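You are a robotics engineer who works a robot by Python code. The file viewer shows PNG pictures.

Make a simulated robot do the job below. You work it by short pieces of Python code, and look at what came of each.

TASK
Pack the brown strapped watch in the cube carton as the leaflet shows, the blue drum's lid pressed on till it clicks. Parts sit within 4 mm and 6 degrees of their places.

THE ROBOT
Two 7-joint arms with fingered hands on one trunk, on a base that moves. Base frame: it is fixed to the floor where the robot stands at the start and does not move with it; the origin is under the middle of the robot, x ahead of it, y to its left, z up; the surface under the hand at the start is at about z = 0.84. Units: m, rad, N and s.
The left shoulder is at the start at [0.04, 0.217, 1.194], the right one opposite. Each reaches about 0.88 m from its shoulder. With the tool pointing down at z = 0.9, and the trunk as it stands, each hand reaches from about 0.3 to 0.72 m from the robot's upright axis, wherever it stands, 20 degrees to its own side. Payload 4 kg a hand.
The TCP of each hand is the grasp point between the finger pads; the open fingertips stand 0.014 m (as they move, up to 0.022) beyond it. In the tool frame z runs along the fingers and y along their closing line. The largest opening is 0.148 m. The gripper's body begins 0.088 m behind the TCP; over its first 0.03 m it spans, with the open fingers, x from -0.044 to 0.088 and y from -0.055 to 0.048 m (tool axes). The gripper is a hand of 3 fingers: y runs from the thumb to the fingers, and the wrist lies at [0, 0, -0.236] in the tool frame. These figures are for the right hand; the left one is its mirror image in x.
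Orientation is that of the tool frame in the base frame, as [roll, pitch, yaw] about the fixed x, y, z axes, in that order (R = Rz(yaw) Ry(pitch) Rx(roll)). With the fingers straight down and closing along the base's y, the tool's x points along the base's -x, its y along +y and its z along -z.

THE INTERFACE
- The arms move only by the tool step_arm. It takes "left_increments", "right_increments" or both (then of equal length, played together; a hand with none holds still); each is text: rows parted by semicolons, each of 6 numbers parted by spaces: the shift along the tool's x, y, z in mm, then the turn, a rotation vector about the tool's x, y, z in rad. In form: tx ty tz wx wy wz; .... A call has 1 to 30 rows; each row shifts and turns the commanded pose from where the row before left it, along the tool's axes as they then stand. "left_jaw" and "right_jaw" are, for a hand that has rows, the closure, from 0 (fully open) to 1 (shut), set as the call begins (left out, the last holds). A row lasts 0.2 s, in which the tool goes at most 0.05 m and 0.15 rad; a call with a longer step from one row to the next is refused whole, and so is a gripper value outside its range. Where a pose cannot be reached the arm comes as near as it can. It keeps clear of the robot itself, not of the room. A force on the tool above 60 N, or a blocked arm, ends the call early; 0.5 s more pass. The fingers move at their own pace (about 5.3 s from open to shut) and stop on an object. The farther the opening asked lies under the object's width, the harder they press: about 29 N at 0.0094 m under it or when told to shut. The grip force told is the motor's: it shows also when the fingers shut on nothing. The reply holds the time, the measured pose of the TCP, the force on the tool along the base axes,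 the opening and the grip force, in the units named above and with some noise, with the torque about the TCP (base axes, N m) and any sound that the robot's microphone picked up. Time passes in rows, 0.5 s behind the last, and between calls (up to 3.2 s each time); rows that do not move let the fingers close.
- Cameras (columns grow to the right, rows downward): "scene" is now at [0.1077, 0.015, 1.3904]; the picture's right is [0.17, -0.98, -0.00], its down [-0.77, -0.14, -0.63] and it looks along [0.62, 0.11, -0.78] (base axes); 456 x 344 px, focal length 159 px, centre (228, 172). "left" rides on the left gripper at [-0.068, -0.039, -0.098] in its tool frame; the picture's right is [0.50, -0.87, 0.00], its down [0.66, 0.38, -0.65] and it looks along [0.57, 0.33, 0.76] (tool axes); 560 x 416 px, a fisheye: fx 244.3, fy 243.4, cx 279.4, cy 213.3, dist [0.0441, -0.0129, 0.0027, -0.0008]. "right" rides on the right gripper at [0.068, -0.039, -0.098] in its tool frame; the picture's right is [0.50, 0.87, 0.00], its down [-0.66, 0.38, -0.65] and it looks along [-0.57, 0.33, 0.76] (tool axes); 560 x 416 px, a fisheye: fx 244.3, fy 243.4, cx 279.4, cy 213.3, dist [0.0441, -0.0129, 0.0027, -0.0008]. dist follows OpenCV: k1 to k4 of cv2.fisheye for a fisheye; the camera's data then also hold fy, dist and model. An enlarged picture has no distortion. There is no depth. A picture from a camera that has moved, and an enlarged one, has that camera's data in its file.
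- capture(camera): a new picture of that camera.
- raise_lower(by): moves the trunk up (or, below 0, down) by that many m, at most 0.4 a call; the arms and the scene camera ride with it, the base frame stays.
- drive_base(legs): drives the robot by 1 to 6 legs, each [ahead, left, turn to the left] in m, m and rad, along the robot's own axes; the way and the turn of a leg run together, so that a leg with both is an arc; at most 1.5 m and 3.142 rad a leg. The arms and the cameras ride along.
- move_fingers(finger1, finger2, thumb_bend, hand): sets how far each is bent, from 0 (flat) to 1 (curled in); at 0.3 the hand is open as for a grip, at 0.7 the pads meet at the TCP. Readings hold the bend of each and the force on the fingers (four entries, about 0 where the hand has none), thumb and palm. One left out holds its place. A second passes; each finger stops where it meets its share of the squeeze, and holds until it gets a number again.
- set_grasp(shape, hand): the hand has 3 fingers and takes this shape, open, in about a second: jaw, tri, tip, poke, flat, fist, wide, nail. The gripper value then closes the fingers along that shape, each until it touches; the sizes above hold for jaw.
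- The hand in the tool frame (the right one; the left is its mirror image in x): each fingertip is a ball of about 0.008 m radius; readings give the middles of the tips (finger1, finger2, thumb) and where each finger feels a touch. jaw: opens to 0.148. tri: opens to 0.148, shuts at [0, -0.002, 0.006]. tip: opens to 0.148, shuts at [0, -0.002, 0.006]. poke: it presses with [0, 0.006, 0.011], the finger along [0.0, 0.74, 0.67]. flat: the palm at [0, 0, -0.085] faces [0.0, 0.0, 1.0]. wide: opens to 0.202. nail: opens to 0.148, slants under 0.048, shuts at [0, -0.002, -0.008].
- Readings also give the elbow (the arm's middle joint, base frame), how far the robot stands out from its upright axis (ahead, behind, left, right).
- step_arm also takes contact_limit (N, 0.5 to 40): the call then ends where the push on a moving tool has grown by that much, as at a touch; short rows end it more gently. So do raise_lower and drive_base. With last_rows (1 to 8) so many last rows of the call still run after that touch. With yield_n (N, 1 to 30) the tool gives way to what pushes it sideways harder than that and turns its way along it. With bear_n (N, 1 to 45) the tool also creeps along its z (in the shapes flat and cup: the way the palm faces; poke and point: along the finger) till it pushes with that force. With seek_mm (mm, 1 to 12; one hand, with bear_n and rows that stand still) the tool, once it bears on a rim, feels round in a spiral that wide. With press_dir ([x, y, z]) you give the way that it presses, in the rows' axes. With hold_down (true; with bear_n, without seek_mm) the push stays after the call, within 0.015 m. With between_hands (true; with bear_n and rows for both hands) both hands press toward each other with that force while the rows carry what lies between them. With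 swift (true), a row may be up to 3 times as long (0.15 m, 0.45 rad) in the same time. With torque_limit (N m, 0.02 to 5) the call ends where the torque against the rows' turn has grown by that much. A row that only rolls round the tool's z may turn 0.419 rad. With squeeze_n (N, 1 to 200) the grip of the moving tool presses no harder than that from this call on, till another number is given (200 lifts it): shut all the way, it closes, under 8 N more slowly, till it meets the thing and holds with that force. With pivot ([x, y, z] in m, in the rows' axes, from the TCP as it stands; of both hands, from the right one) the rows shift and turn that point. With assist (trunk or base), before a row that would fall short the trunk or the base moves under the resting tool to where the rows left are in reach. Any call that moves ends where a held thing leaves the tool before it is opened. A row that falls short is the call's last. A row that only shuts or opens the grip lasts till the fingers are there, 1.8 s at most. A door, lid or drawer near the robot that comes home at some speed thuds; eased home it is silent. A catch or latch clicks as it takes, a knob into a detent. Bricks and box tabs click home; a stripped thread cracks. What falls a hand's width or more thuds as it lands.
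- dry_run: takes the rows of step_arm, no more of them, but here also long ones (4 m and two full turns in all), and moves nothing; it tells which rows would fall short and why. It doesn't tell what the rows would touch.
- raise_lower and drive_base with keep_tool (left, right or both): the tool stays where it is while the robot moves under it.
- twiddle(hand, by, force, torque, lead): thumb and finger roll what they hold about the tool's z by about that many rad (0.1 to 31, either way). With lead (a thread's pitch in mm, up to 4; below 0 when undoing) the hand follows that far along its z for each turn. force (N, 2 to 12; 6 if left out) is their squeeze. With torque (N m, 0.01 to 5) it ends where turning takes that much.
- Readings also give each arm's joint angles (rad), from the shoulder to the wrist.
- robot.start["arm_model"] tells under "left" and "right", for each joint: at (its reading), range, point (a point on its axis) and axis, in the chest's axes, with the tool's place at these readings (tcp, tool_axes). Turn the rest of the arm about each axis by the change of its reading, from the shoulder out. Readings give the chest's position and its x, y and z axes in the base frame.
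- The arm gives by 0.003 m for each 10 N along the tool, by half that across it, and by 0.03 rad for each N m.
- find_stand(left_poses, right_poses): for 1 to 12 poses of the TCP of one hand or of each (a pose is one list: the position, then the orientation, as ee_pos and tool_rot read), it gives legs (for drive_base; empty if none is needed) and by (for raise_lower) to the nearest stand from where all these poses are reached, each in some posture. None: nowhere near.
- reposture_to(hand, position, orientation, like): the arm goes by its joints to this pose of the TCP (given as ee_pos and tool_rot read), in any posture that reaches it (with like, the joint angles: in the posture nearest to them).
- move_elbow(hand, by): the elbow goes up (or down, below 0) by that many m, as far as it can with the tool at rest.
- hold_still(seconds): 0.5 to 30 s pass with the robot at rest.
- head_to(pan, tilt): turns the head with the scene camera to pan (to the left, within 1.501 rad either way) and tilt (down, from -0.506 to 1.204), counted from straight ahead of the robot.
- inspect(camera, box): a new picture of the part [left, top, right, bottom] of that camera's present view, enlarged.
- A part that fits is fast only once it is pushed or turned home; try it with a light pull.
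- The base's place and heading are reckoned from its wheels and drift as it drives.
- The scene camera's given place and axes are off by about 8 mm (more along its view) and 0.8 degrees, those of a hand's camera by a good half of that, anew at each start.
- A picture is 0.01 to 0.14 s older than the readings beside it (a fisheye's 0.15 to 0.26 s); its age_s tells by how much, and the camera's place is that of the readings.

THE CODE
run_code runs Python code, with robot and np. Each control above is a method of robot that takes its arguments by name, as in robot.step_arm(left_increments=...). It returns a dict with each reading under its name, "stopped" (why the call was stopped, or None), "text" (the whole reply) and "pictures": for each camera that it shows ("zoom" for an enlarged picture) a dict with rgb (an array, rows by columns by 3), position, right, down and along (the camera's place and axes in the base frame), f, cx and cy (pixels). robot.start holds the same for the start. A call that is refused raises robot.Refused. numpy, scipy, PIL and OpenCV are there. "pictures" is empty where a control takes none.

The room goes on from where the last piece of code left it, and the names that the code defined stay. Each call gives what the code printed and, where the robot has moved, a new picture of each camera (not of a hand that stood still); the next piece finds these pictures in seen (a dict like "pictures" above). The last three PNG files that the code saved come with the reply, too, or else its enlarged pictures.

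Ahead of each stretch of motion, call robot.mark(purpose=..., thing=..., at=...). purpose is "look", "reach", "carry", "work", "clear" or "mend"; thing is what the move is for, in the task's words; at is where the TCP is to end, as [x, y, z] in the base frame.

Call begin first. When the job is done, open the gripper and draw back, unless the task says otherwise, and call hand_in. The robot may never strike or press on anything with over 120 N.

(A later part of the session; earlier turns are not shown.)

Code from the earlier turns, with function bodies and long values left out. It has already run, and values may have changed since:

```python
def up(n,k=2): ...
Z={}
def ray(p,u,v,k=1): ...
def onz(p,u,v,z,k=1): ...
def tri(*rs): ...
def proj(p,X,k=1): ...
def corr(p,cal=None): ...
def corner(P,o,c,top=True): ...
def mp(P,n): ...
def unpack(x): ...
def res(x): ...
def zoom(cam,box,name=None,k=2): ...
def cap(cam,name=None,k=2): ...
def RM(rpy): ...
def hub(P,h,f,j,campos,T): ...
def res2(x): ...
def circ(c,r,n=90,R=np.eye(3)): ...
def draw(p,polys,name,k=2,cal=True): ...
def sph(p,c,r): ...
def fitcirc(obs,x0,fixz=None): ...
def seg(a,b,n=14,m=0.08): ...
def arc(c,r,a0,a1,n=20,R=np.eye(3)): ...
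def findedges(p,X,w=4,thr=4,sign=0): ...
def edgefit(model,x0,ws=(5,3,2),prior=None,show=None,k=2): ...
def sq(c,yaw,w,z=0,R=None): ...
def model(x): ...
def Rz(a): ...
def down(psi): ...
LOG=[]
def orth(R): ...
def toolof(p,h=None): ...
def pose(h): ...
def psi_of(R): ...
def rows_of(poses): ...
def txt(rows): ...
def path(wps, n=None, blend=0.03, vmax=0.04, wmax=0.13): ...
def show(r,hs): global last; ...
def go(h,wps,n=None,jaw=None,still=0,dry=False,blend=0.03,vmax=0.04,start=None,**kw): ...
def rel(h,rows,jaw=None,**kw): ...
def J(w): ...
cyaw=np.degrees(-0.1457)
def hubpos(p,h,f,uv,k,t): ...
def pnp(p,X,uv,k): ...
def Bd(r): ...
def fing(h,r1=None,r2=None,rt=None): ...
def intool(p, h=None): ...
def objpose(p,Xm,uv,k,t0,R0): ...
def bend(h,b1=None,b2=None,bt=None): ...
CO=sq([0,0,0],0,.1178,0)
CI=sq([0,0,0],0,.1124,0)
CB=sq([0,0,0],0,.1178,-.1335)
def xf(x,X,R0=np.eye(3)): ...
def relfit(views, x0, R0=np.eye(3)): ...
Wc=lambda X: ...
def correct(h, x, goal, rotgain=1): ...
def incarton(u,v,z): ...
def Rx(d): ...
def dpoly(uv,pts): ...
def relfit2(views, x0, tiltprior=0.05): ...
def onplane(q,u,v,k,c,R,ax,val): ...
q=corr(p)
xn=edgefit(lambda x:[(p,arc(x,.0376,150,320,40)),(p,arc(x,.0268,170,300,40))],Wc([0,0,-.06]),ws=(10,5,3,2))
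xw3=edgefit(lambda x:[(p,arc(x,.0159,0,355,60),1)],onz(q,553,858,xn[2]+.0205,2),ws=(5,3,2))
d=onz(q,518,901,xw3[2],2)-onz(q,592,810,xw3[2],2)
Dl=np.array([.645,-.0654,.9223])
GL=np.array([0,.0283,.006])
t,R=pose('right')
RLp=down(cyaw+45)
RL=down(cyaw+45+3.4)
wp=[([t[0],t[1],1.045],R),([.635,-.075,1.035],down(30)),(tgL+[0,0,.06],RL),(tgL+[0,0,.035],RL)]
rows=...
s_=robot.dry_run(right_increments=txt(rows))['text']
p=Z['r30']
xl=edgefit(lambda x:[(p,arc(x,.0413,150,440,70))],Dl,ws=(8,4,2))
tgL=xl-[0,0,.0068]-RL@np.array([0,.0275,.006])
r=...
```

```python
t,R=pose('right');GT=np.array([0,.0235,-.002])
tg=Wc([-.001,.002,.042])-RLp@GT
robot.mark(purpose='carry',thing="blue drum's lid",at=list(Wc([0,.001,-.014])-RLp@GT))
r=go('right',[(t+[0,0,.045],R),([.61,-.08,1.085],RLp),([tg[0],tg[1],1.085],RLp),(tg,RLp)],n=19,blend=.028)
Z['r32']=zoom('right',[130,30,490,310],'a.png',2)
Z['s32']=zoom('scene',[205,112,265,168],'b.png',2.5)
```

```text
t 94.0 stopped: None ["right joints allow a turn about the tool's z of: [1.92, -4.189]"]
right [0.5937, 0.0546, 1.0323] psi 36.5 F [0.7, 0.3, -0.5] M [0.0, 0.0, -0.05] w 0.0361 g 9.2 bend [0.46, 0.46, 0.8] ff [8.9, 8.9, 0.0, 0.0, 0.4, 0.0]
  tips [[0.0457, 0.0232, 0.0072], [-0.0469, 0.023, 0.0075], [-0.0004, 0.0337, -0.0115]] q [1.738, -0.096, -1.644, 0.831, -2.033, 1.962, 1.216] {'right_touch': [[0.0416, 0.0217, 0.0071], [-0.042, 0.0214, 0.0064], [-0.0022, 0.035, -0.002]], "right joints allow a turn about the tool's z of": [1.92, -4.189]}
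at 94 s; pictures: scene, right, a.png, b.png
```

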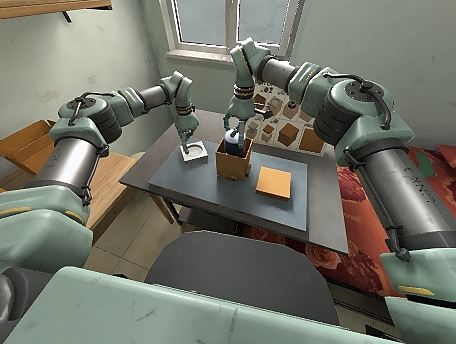

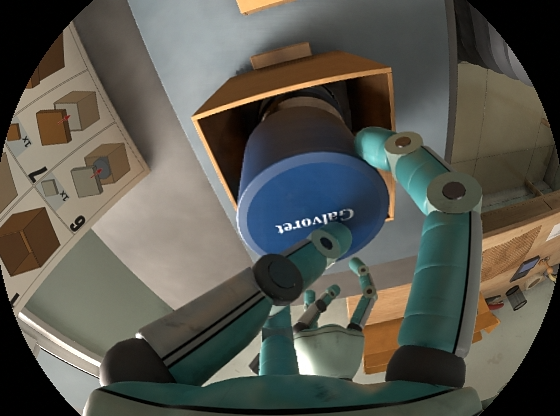

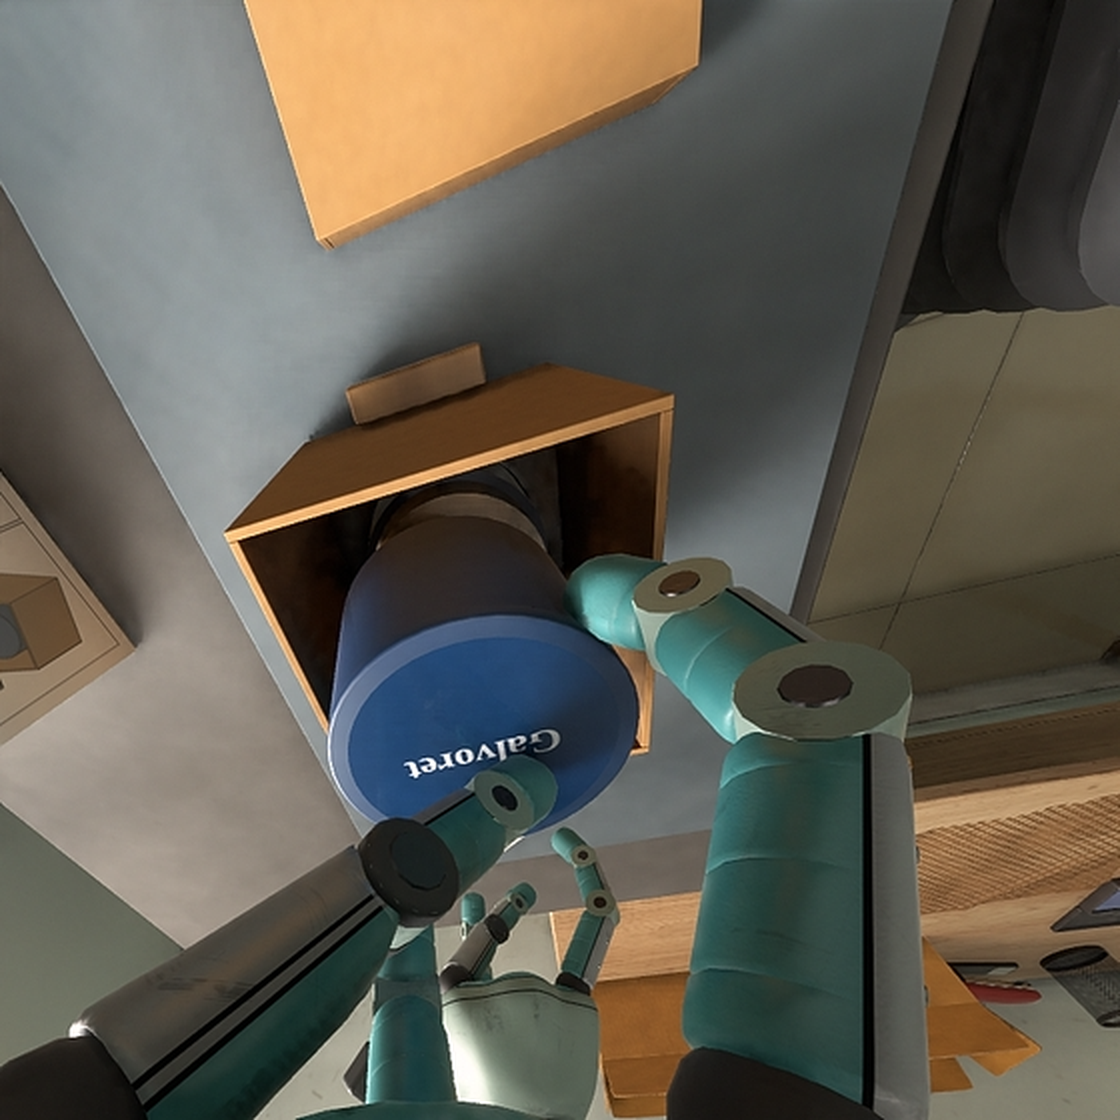

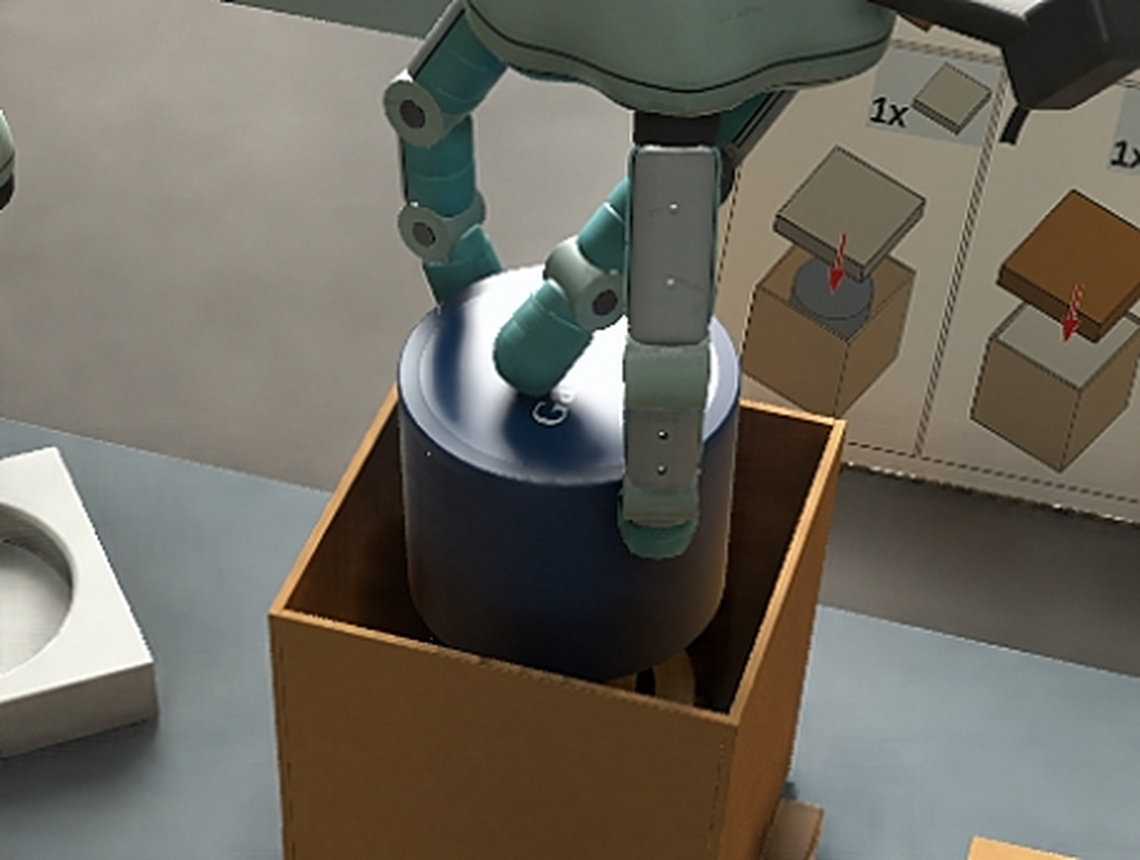

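```python
x=relfit2([(Z['r32'],2,[CO[1],CI[1],CO[2],CI[2],CO[3],CB[1],CB[2]],[(224,534),(238,541),(674,394),(660,412),(649,752),(306,443),(549,363)],
 [(.0413,0,[(328,745),(370,663),(420,629),(500,615),(580,630),(638,705),(610,778),(345,793)]),(.0413,-.0635,[(470,516),(410,529),(520,533)]),(.0413,None,[(338,640)])]),
(Z['s32'],2.5,[CO[3],CO[2],CO[1]],[(269,615),(738,725),(847,421)],
 [(.0413,0,[(398,370),(420,320),(480,278),(741,375),(450,452),(560,486)]),(.0413,None,[(403,470),(408,560),(733,480),(726,570)]),(.0413,-.0635,[(440,640),(640,672),(700,634)])])],[0,0,.042])
print('bottom',xf(x,[0,0,-.0635]))
```

```text
obj in carton [ 0.0026  0.0026  0.0418 -0.0292 -0.0258 -0.    ] sd [0.0004 0.0003 0.0005 0.0054 0.0088 0.001 ]
 cams [[-0.0016  0.0014 -0.0021  0.002   0.0047  0.0018]
 [-0.0006  0.0006  0.0002  0.0001  0.0018  0.0027]]
 res [-0.  -0.6 -0.5  0.2 -0.3 -0.1 -0.3 -0.2  0.5  0.5 -0.1 -0.2 -0.6 -0.9  0.4 -0.4 -0.5  0.4  1.1 -0.8  0.9 -0.2 -0.5  1.   0.4 -0.8 -0.6  1.6  2.5 -0.4  0.3
 -0.5  0.3  0.6  0.2 -1.  -0.7  0.2  0.4  0.2 -0.1  0.1 -1.2 -3.1  0.1  2.2  0.  -0.1  0.2 -0.2 -0.2 -2.  -2.6 -1.5 -0.6  0.6  0.2  0.   0.4  0.7]
bottom [ 0.0042  0.0008 -0.0217]
at 94 s; pictures: none, as the robot has not moved
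```

```python
r=go('right',[correct('right',x,[-.0004,.0007,.0105],.85)],n=6,contact_limit=2.5)
Z['r33']=zoom('right',[130,30,490,310],'a.png',2)
Z['s33']=zoom('scene',[210,120,260,166],'b.png',2.5)
Z['r33z']=zoom('right',[225,80,385,200],'c.png',2)
```

```text
t 95.9 stopped: None ["right joints allow a turn about the tool's z of: [1.92, -4.189]"]
right [0.5929, 0.0535, 0.9991] psi 36.5 F [-1.0, -1.1, -0.4] M [-0.03, -0.01, -0.02] w 0.0361 g 8.7 bend [0.46, 0.46, 0.8] ff [8.9, 8.9, 0.0, 0.0, 0.4, 0.0]
  tips [[0.0457, 0.0232, 0.0072], [-0.0469, 0.023, 0.0075], [-0.0004, 0.0337, -0.0115]] q [1.676, -0.066, -1.634, 0.878, -2.039, 1.906, 1.264] {'right_touch': [[0.0406, 0.0214, 0.0068], [-0.0424, 0.0221, 0.0071], [-0.0026, 0.0346, -0.002]], "right joints allow a turn about the tool's z of": [1.92, -4.189]}
at 96 s; pictures: scene, right, a.png, b.png, c.png
```

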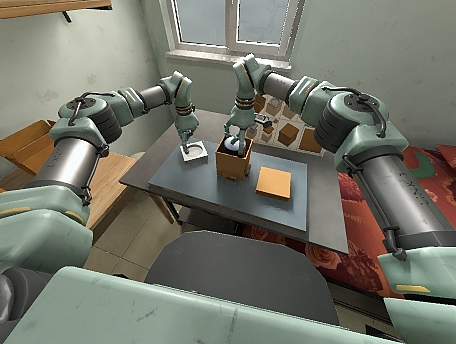

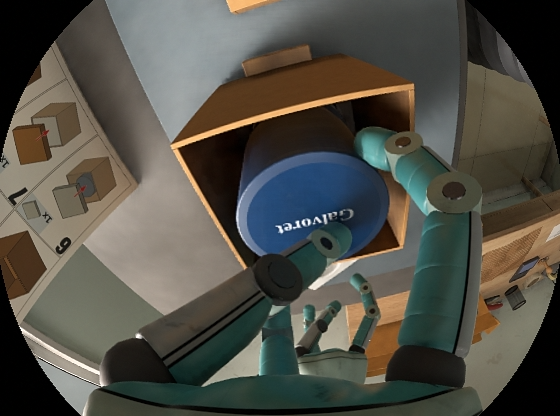

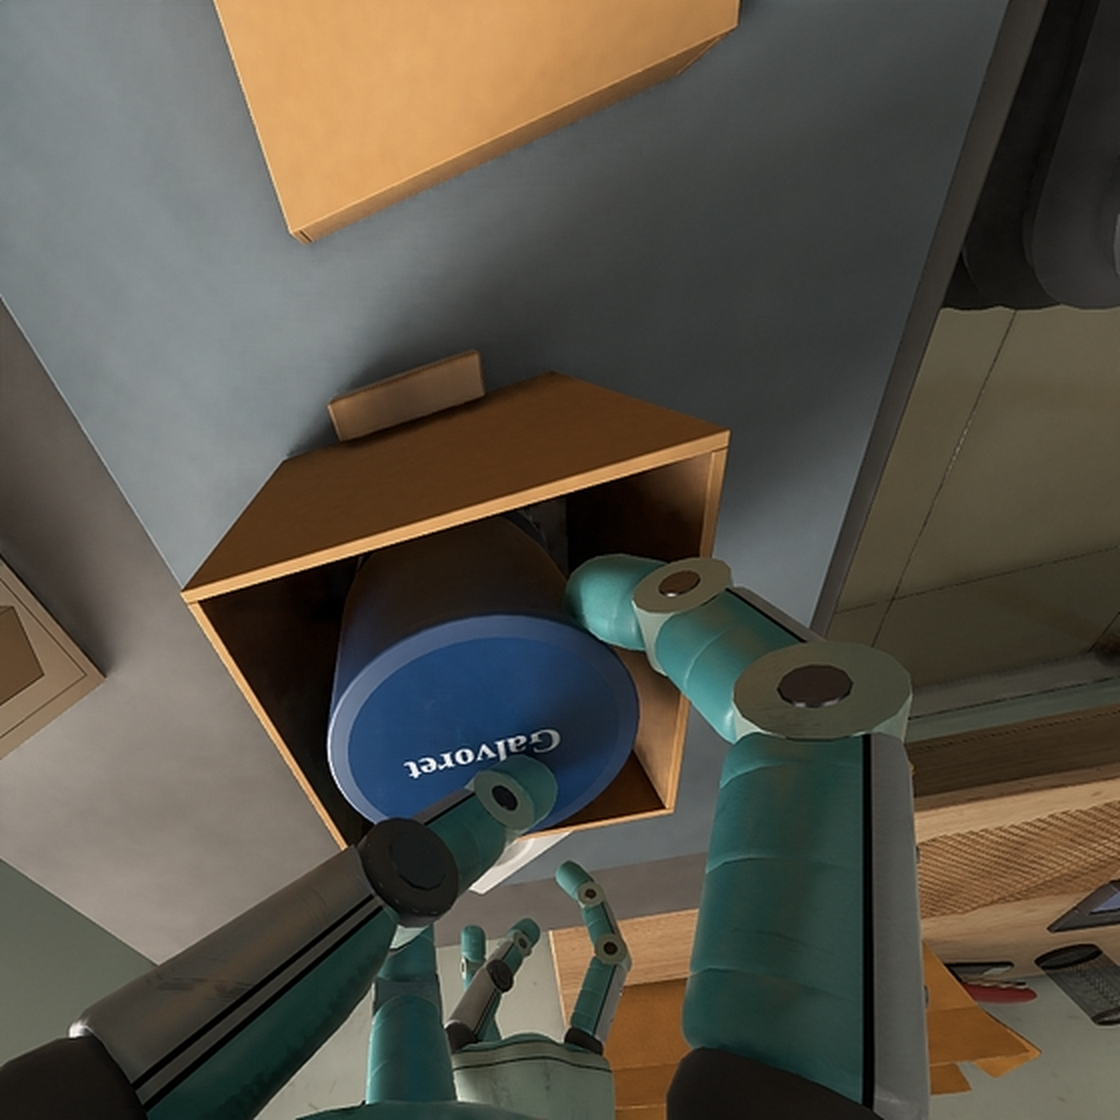

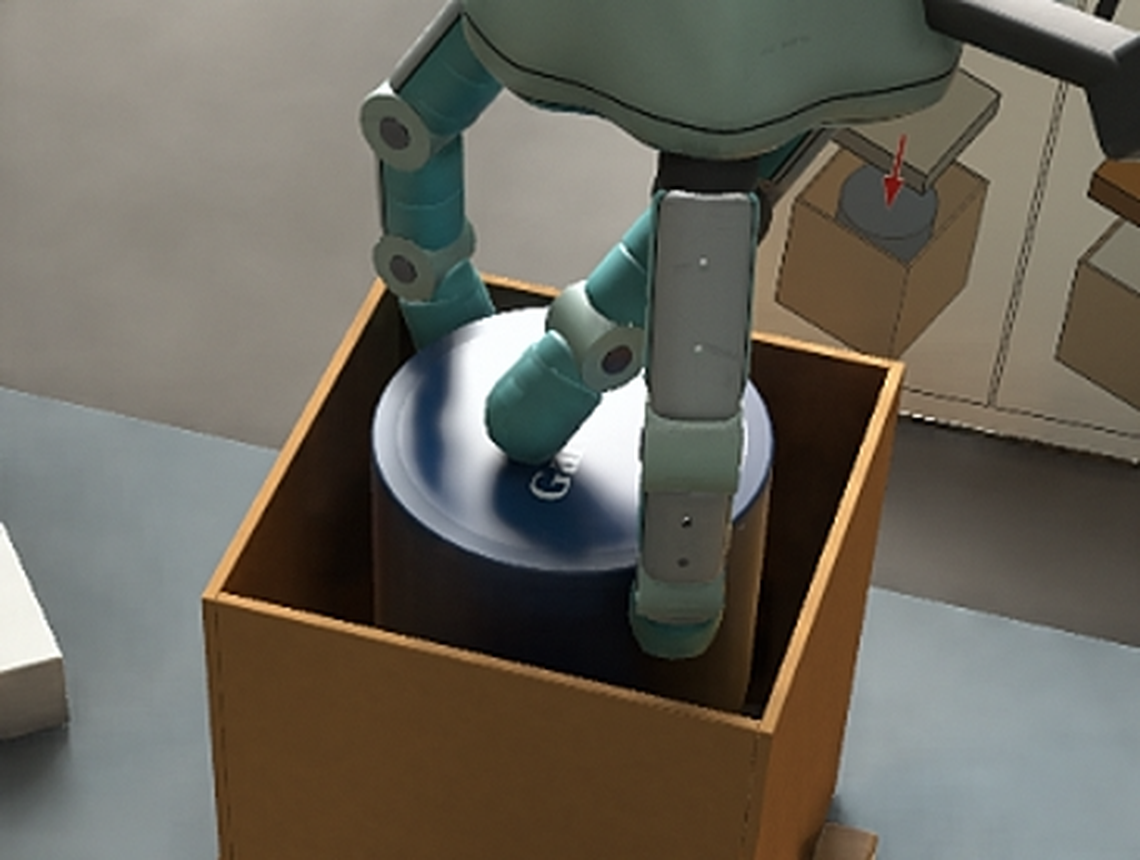

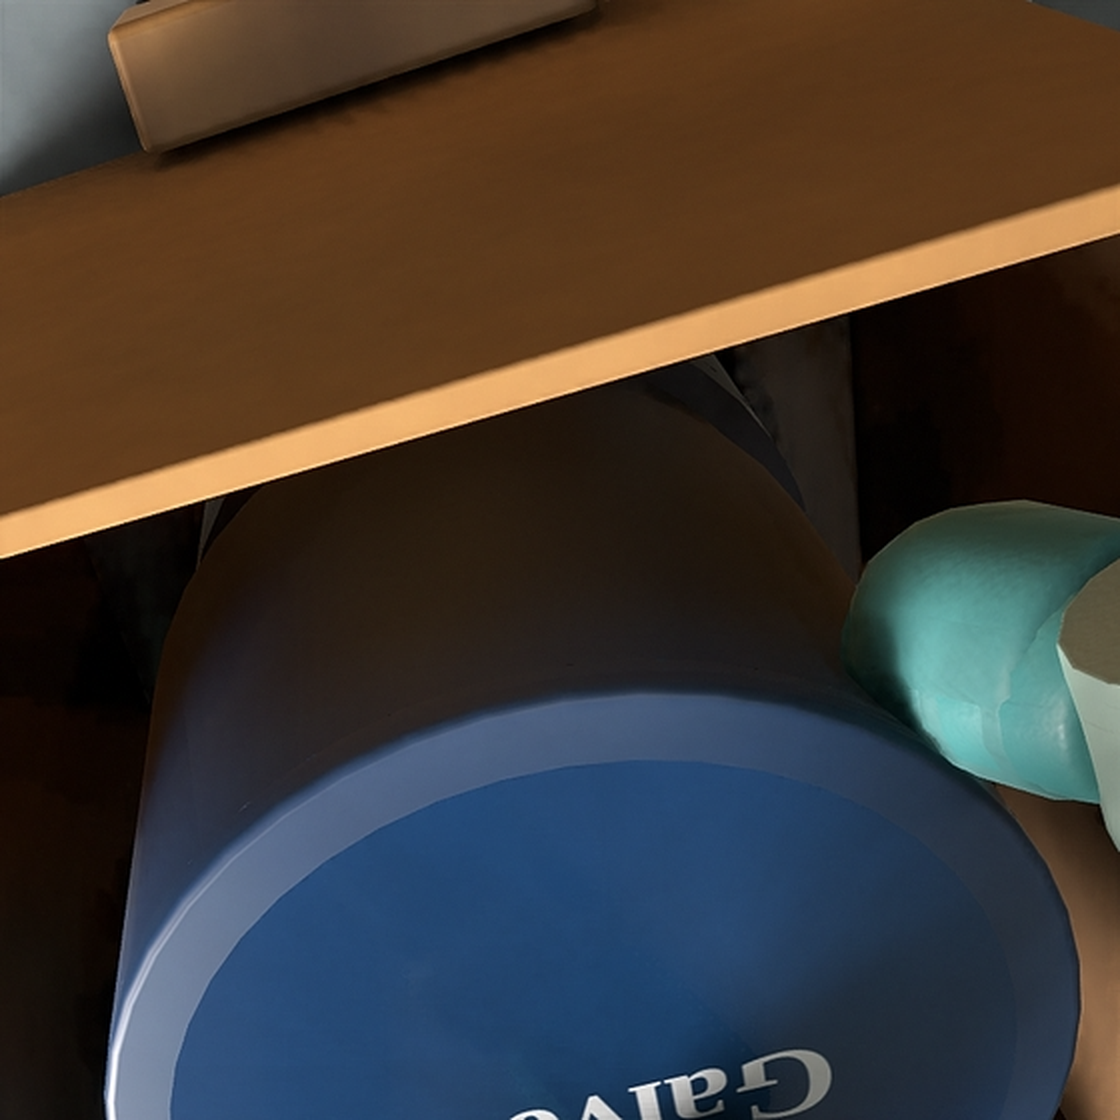

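```python
lidpts=[(.0413,0,[(328,745),(370,663),(420,629),(500,615),(580,630),(638,705),(610,778),(345,793)]),(.0413,-.0635,[(470,516),(410,529),(520,533)]),(.0413,None,[(338,640)])]
x=relfit2([(Z['r33'],2,[CO[1],CI[1],CO[2],CI[2],CO[3],CB[1],CB[2]],[(181,593),(199,601),(730,430),(712,452),(673,813),(283,460),(554,371)],lidpts),
(Z['s33'],2.5,[CO[3],CO[2],CO[1]],[(202,598),(772,734),(905,363)],
 [(.0413,0,[(371,435),(400,368),(470,321),(775,445),(420,520),(580,572)]),(.0413,None,[(372,520),(375,620),(765,540),(749,700)])])],[0,0,.01])
print('bottom',xf(x,[0,0,-.0635]))
xn2=relfit2([(Z['r32'],2,[CO[1],CI[1],CO[2],CI[2],CO[3],CB[1],CB[2]],[(224,534),(238,541),(674,394),(660,412),(649,752),(306,443),(549,363)],
 [(.0376,0,[(470,492),(420,504),(520,513),(541,545),(385,535)])]),
(Z['s30'],2.5,[CO[3],CO[2],CO[1],CO[0]],[(83,589),(836,768),(1009,280),(333,137)],
 [(.0376,0,[(345,628),(400,576),(700,590),(750,646),(767,705)]),(.0268,0,[(702,700),(680,640)])]),
(Z['r26'],2,[CO[1],CI[1],CO[2],CI[2],CO[3],CI[3],CB[2]],[(286,733),(303,729),(483,196),(495,233),(943,521),(923,523),(442,139)],
 [(.0376,0,[(438,505),(480,414),(565,379),(650,415),(677,485),(460,565)]),(.0268,0,[(474,505),(565,421),(644,490)])])],[0,0,-.059],.01)
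```

```text
obj in carton [ 0.0008 -0.0002  0.0113 -0.0144 -0.0185  0.    ] sd [0.0003 0.0003 0.0004 0.0049 0.0071 0.001 ]
 cams [[-0.0021  0.0005 -0.0023 -0.0016  0.0019  0.0008]
 [-0.0002  0.0007 -0.0004  0.0005  0.0006  0.0014]]
 res [ 0.  -0.3 -0.4  0.1  0.2 -0.5 -0.1 -0.1  1.2  0.5 -0.2 -0.1 -0.7 -0.1  0.5 -0.   0.   0.3  0.7 -0.9  1.3  0.5 -0.6  0.3  0.7 -0.5  0.2  1.1  1.2 -0.5  0.1
 -0.6 -0.2  0.2  0.1 -0.7 -0.1  0.8  0.2  1.1  0.2 -0.2  0.7  0.  -0.7  1.6 -0.6  1.5  2.1  0.4  0.6 -0.2  0.7 -0.4  0.1  0.2  0.4]
bottom [ 0.002  -0.0012 -0.0522]
obj in carton [-0.      0.0007 -0.0592  0.0086 -0.0038 -0.    ] sd [0.0003 0.0002 0.0005 0.0095 0.0094 0.001 ]
 cams [[-0.0015  0.0013 -0.002   0.0022  0.0053  0.0015]
 [ 0.0001  0.0006 -0.0004  0.0015 -0.0004  0.0028]
 [-0.0024  0.003  -0.0036  0.001   0.0017  0.0028]]
 res [-0.   0.9 -0.4 -0.1 -0.4 -0.4 -0.4 -0.3  0.5  0.4 -0.1 -0.3 -0.4 -1.   0.4 -0.4 -0.6 -0.8 -0.6  0.3  1.2 -1.1 -0.4  0.3 -0.5  0.3  0.7  0.2  0.1 -0.  -0.5
 -0.1  0.6 -0.1 -0.3 -0.3  0.2 -0.3 -0.3  0.5 -0.1  0.9 -0.6  0.1  0.6 -0.4  0.4 -0.1  0.7  1.1 -0.4 -0.9 -0.7  1.   0.9 -0.8 -1.  -0.1 -0.9  2.5  1.3 -0.5
 -0.1  0.  -0.  -0.6  0.4 -0.5  0.9 -0.2 -0.4 -0.7 -0.6  0.7 -0.9  0.1  0.2  0.3]
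at 96 s; pictures: none, as the robot has not moved
```

```python
t,R=pose('right')
a,Ra=correct('right',x,[-.0002,.0008,.0075],.85)
r=go('right',[(a,Ra),(a+[0,0,-.025],Ra)],n=12,blend=.002,contact_limit=4)
print(pose('right')[0]-t,a-t)
Z['r34']=zoom('right',[130,30,490,310],'a.png',2)
Z['s34']=zoom('scene',[210,120,260,166],'b.png',2.5)
```

```text
t 98.8 stopped: stopped in row 12 (right hand): the force on the tool changed by as much as was asked; the commanded pose now lies on the row's line, as far along as the tool got ["right joints allow a turn about the tool's z of: [1.92, -4.189]", "stopped in row 12 (right hand): the force on the tool changed by as much as was asked; the commanded pose now lies on the row's line, as far along as the tool got"]
right [0.5914, 0.0534, 0.9757] psi 36.6 F [-0.2, 0.0, 1.0] M [0.0, 0.05, -0.01] w 0.0361 g 9.5 bend [0.46, 0.46, 0.8] ff [8.9, 9.0, 0.1, 0.0, 0.4, 0.0]
  tips [[0.0457, 0.0232, 0.0072], [-0.0469, 0.023, 0.0075], [-0.0004, 0.0337, -0.0115]] q [1.632, -0.063, -1.628, 0.874, -2.033, 1.869, 1.271] {'right_touch': [[0.0409, 0.0226, 0.0066], [-0.0416, 0.0224, 0.0069], [-0.0008, 0.035, -0.0022]], "right joints allow a turn about the tool's z of": [1.92, -4.189]}
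[-0.0009  0.0011 -0.0237] [-0.0009  0.0012 -0.0042]
at 99 s; pictures: scene, right, a.png, b.png
```

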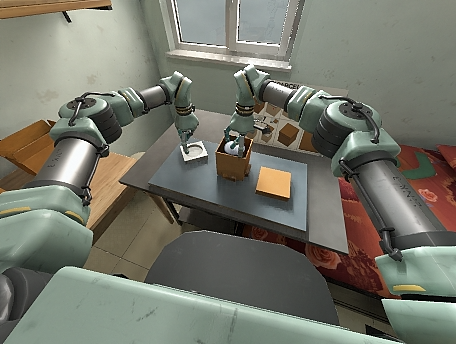

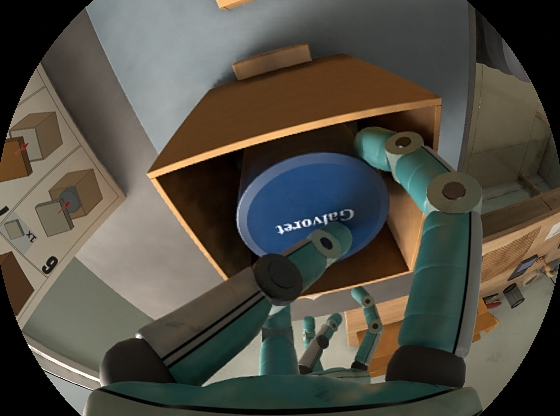

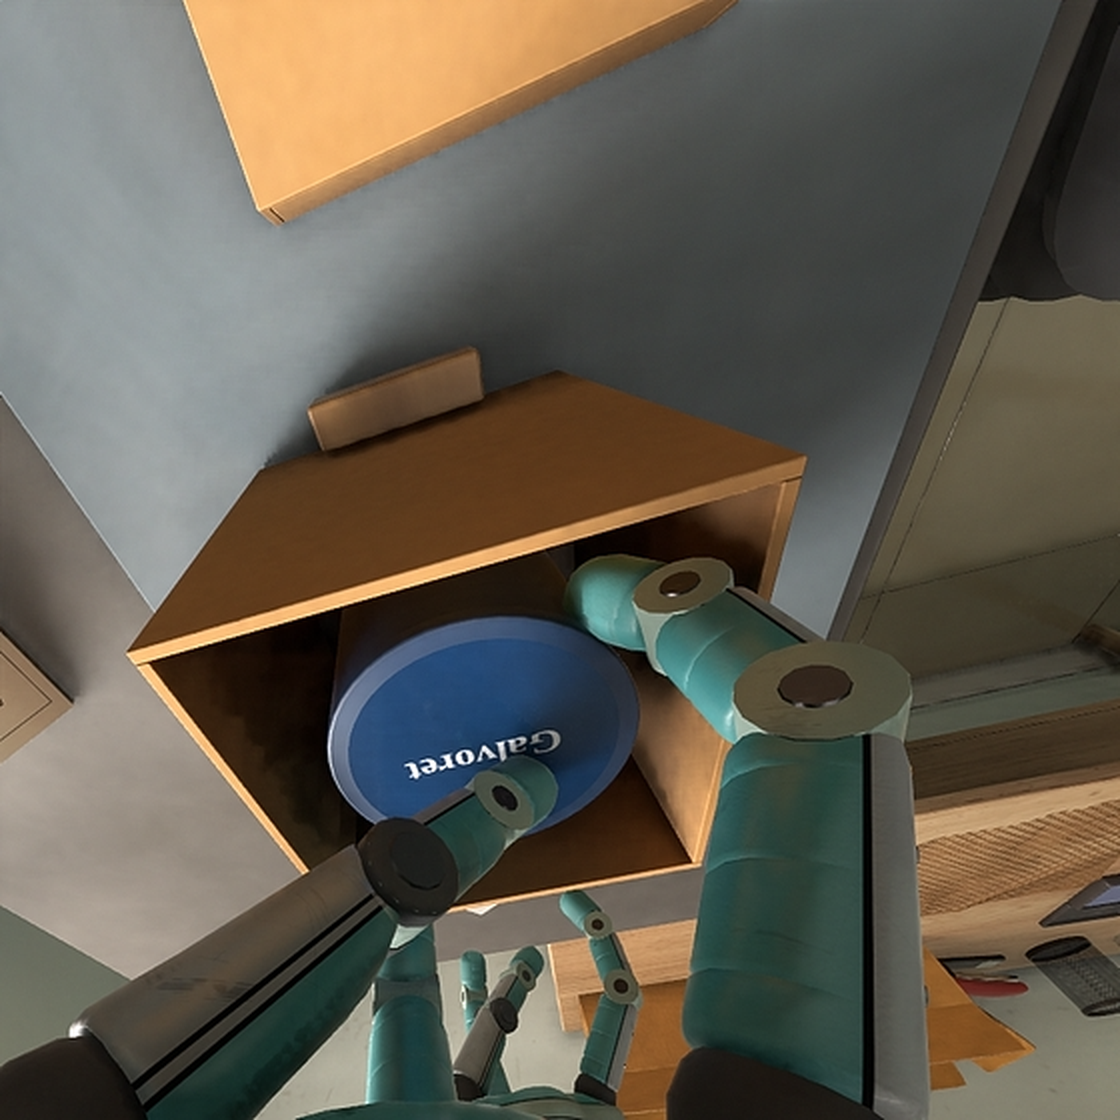

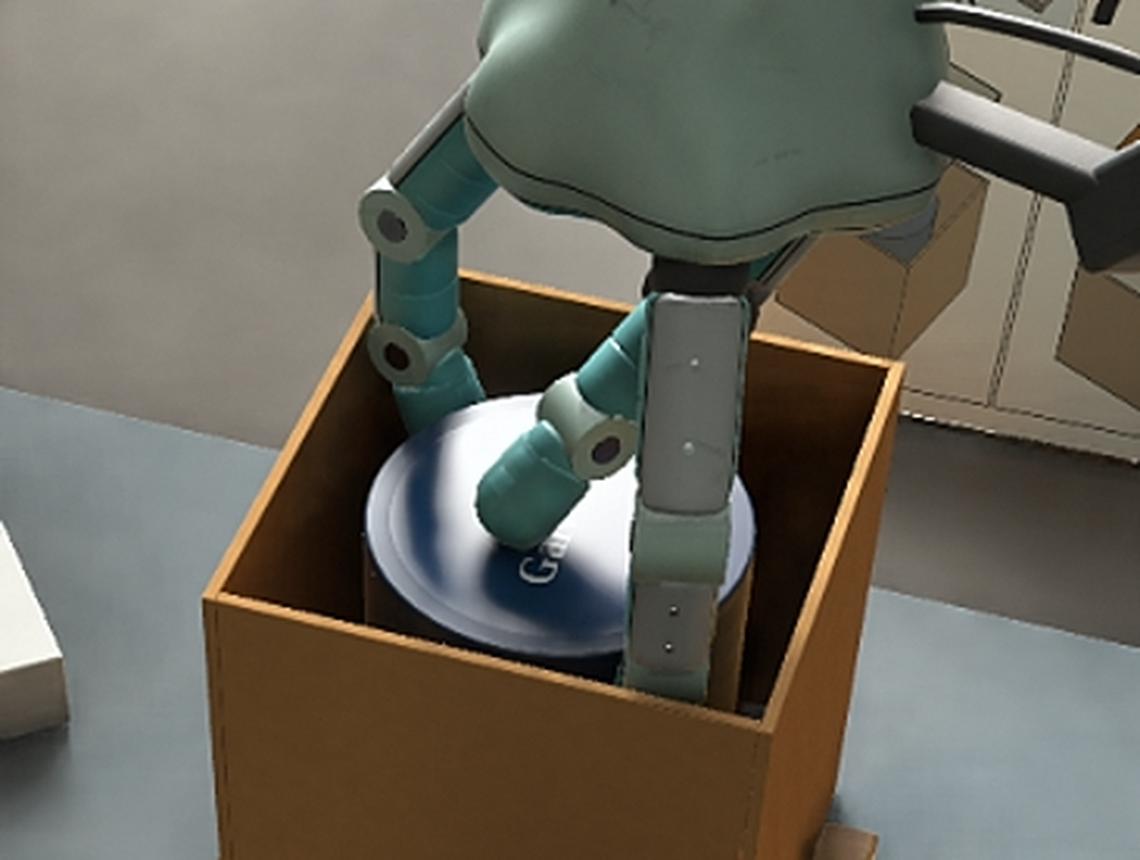

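```python
t34,R=pose('right')
robot.mark(purpose='work',thing="blue drum's lid",at=list(t34-[0,0,.003]))
r=rel('right',[[0,0,0]]*7,bear_n=18,press_dir=[float(v) for v in R.T@np.array([0,0,-1.])])
print(pose('right')[0]-t34)
Z['r35']=zoom('right',[130,30,490,310],'a.png',2)
Z['s35']=zoom('scene',[210,120,260,166],'b.png',2.5)
```

```text
t 100.3 stopped: None ["right joints allow a turn about the tool's z of: [1.92, -4.189]", 'heard: snap']
right [0.5901, 0.0534, 0.9705] psi 36.6 F [1.2, -1.6, 17.7] M [0.39, 0.29, -0.02] w 0.0365 g 12.7 bend [0.46, 0.46, 0.79] ff [9.8, 9.7, 0.1, 0.0, 5.9, 0.0]
  tips [[0.0457, 0.0232, 0.0072], [-0.0469, 0.023, 0.0075], [0.0001, 0.0356, -0.0122]] q [1.62, -0.059, -1.623, 0.867, -2.03, 1.855, 1.269] {'right_mean force': [0.59, -0.5, 12.27], 'right_touch': [[0.0407, 0.0218, 0.0074], [-0.0419, 0.0221, 0.0065], [0.0025, 0.0373, -0.0036]], "right joints allow a turn about the tool's z of": [1.92, -4.189]}
[-0.002   0.0008 -0.0034]
at 100 s; pictures: scene, right, a.png, b.png
```

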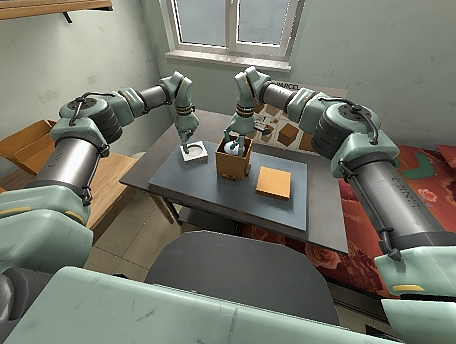

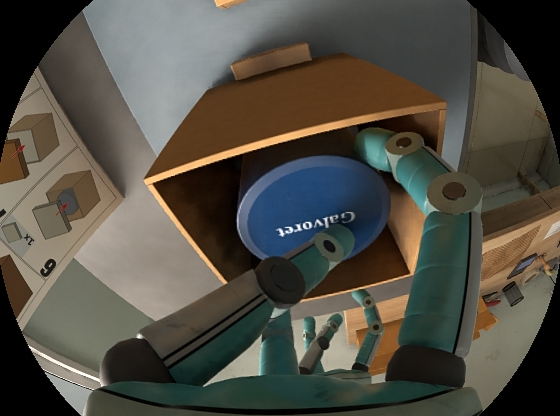

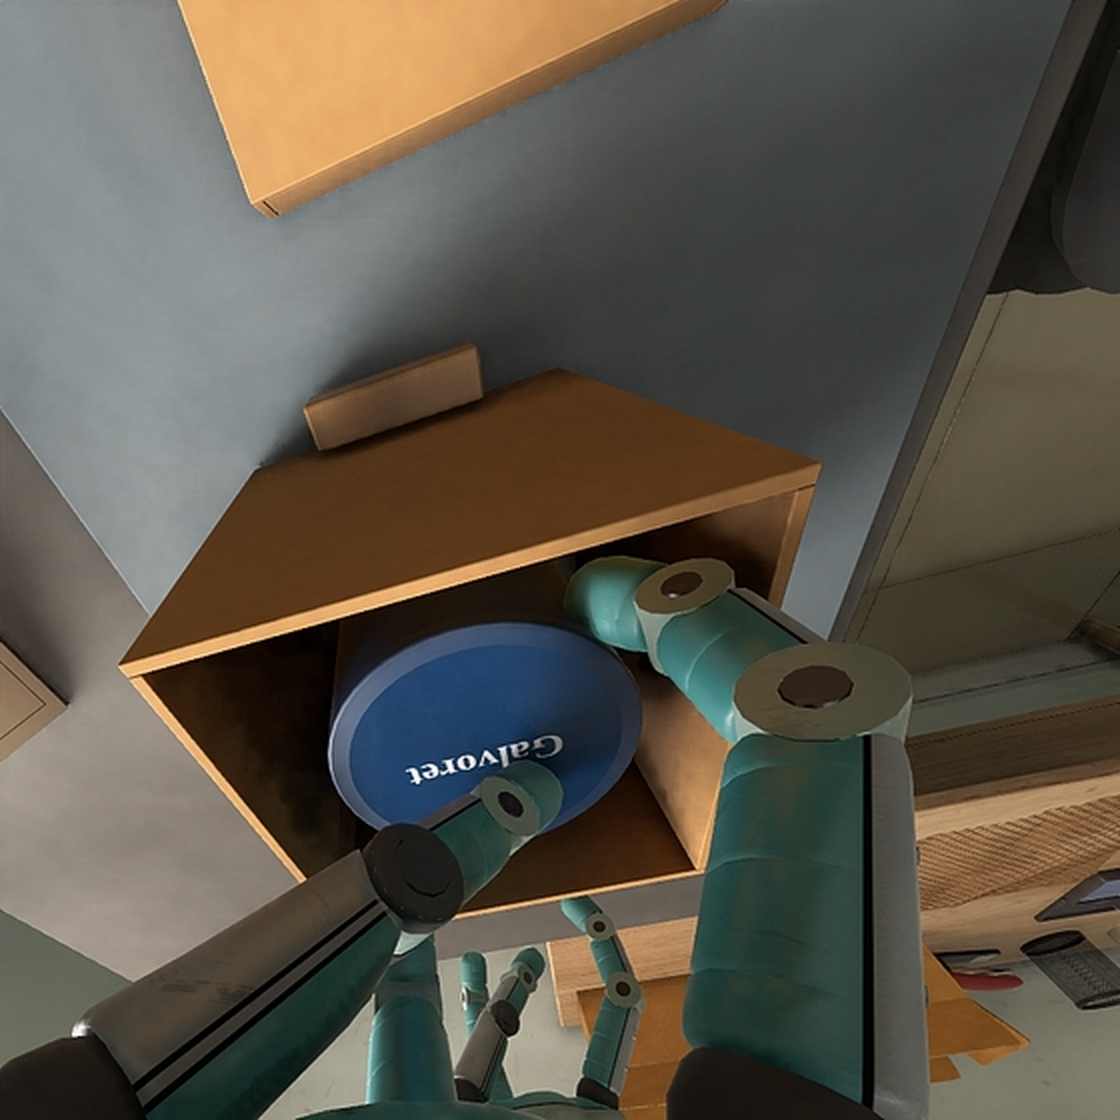

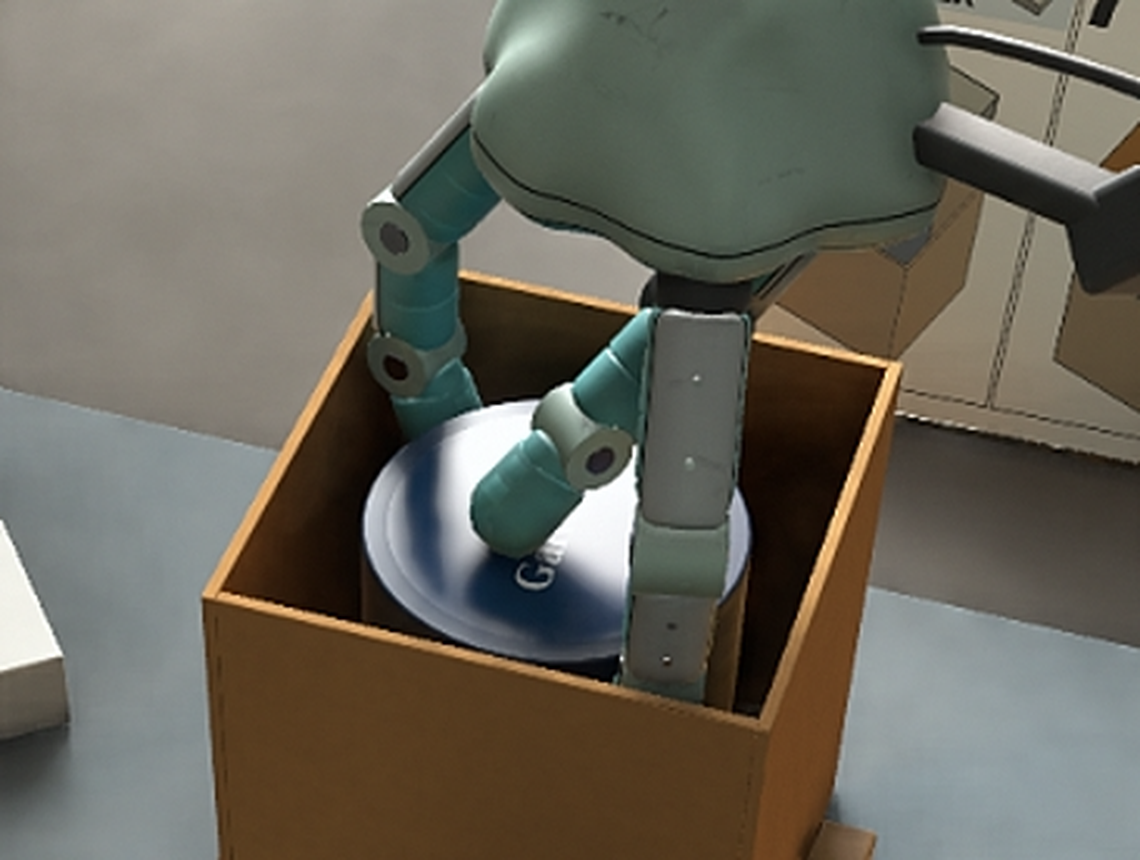

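```python
t35,R=pose('right')
robot.mark(purpose='work',thing="blue drum's lid",at=list(t35+[0,0,.005]))
r=go('right',[(t35+[0,0,.007],R)],n=3,still=4)
print(pose('right')[0]-t35)
Z['s36']=zoom('scene',[210,120,260,166],'b.png',2.5)
```

```text
t 101.8 stopped: None ["right joints allow a turn about the tool's z of: [1.92, -4.189]"]
right [0.5908, 0.054, 0.973] psi 36.5 F [0.5, -0.2, 6.5] M [0.17, 0.08, -0.01] w 0.0361 g 10.8 bend [0.46, 0.46, 0.8] ff [9.5, 9.6, 0.0, 0.0, 2.0, 0.1]
  tips [[0.0457, 0.0232, 0.0072], [-0.0469, 0.023, 0.0075], [0.0, 0.0349, -0.012]] q [1.625, -0.065, -1.63, 0.866, -2.03, 1.864, 1.269] {'right_mean force': [-0.09, 0.0, 6.44], 'right_touch': [[0.0406, 0.0218, 0.0072], [-0.042, 0.0222, 0.0067], [0.0008, 0.0361, -0.0032]], "right joints allow a turn about the tool's z of": [1.92, -4.189]}
[ 0.0017 -0.0008  0.0014]
at 102 s; pictures: scene, b.png
```

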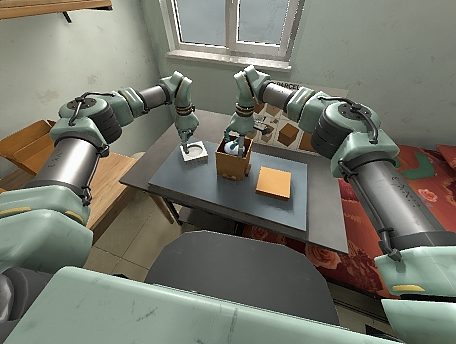

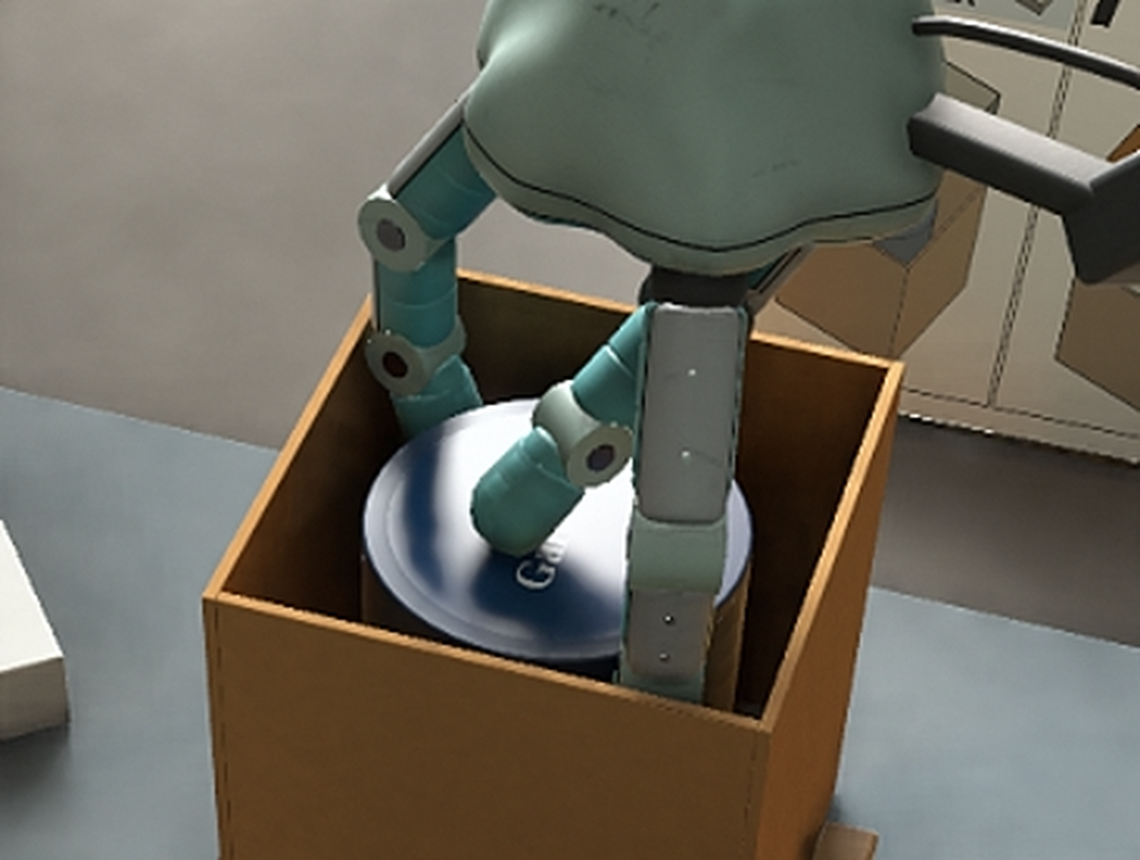

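```python
t36,R=pose('right')
r=go('right',[(t36+[0,0,.008],R)],n=3,still=6)
print(pose('right')[0]-t36)
Z['s37']=zoom('scene',[210,120,260,166],'b.png',2.5)
for l in LOG: print(l['clock'],l['right_contact_force'][2],l.get('right_mean force'),l['right_moment']) if l['clock']>80 else None
```

```text
t 103.7 stopped: None ["right joints allow a turn about the tool's z of: [1.92, -4.189]"]
right [0.5926, 0.053, 0.979] psi 36.4 F [0.5, 0.9, -1.1] M [-0.04, -0.01, -0.01] w 0.0356 g 9.5 bend [0.46, 0.46, 0.79] ff [9.0, 9.1, 0.0, 0.0, 0.8, 0.0]
  tips [[0.0457, 0.0232, 0.0072], [-0.0469, 0.023, 0.0075], [0.0001, 0.0338, -0.0107]] q [1.637, -0.066, -1.634, 0.866, -2.028, 1.874, 1.264] {'right_mean force': [-0.09, -0.1, -1.45], 'right_touch': [[0.0409, 0.0228, 0.0073], [-0.0415, 0.0219, 0.0063], [0.0025, 0.0354, -0.0015]], "right joints allow a turn about the tool's z of": [1.92, -4.189]}
[ 0.0005 -0.0006  0.0046]
80.4 1.3 [-0.21, -0.12, 0.0] [-0.02, -0.04, 0.04]
81.1 0.6 None [0.01, -0.02, -0.02]
85.0 0.0 None [0.0, -0.02, -0.01]
85.9 -0.8 [-0.11, 0.06, -0.04] [0.0, 0.0, -0.01]
88.0 0.4 None [0.06, 0.02, -0.04]
89.0 0.4 [0.25, 0.09, 1.02] [0.06, 0.01, -0.02]
94.0 -0.5 None [0.0, 0.0, -0.05]
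95.9 -0.4 None [-0.03, -0.01, -0.02]
98.8 1.0 None [0.0, 0.05, -0.01]
100.3 17.7 [0.59, -0.5, 12.27] [0.39, 0.29, -0.02]
101.8 6.5 [-0.09, 0.0, 6.44] [0.17, 0.08, -0.01]
103.7 -1.1 [-0.09, -0.1, -1.45] [-0.04, -0.01, -0.01]
at 104 s; pictures: scene, right, b.png
```

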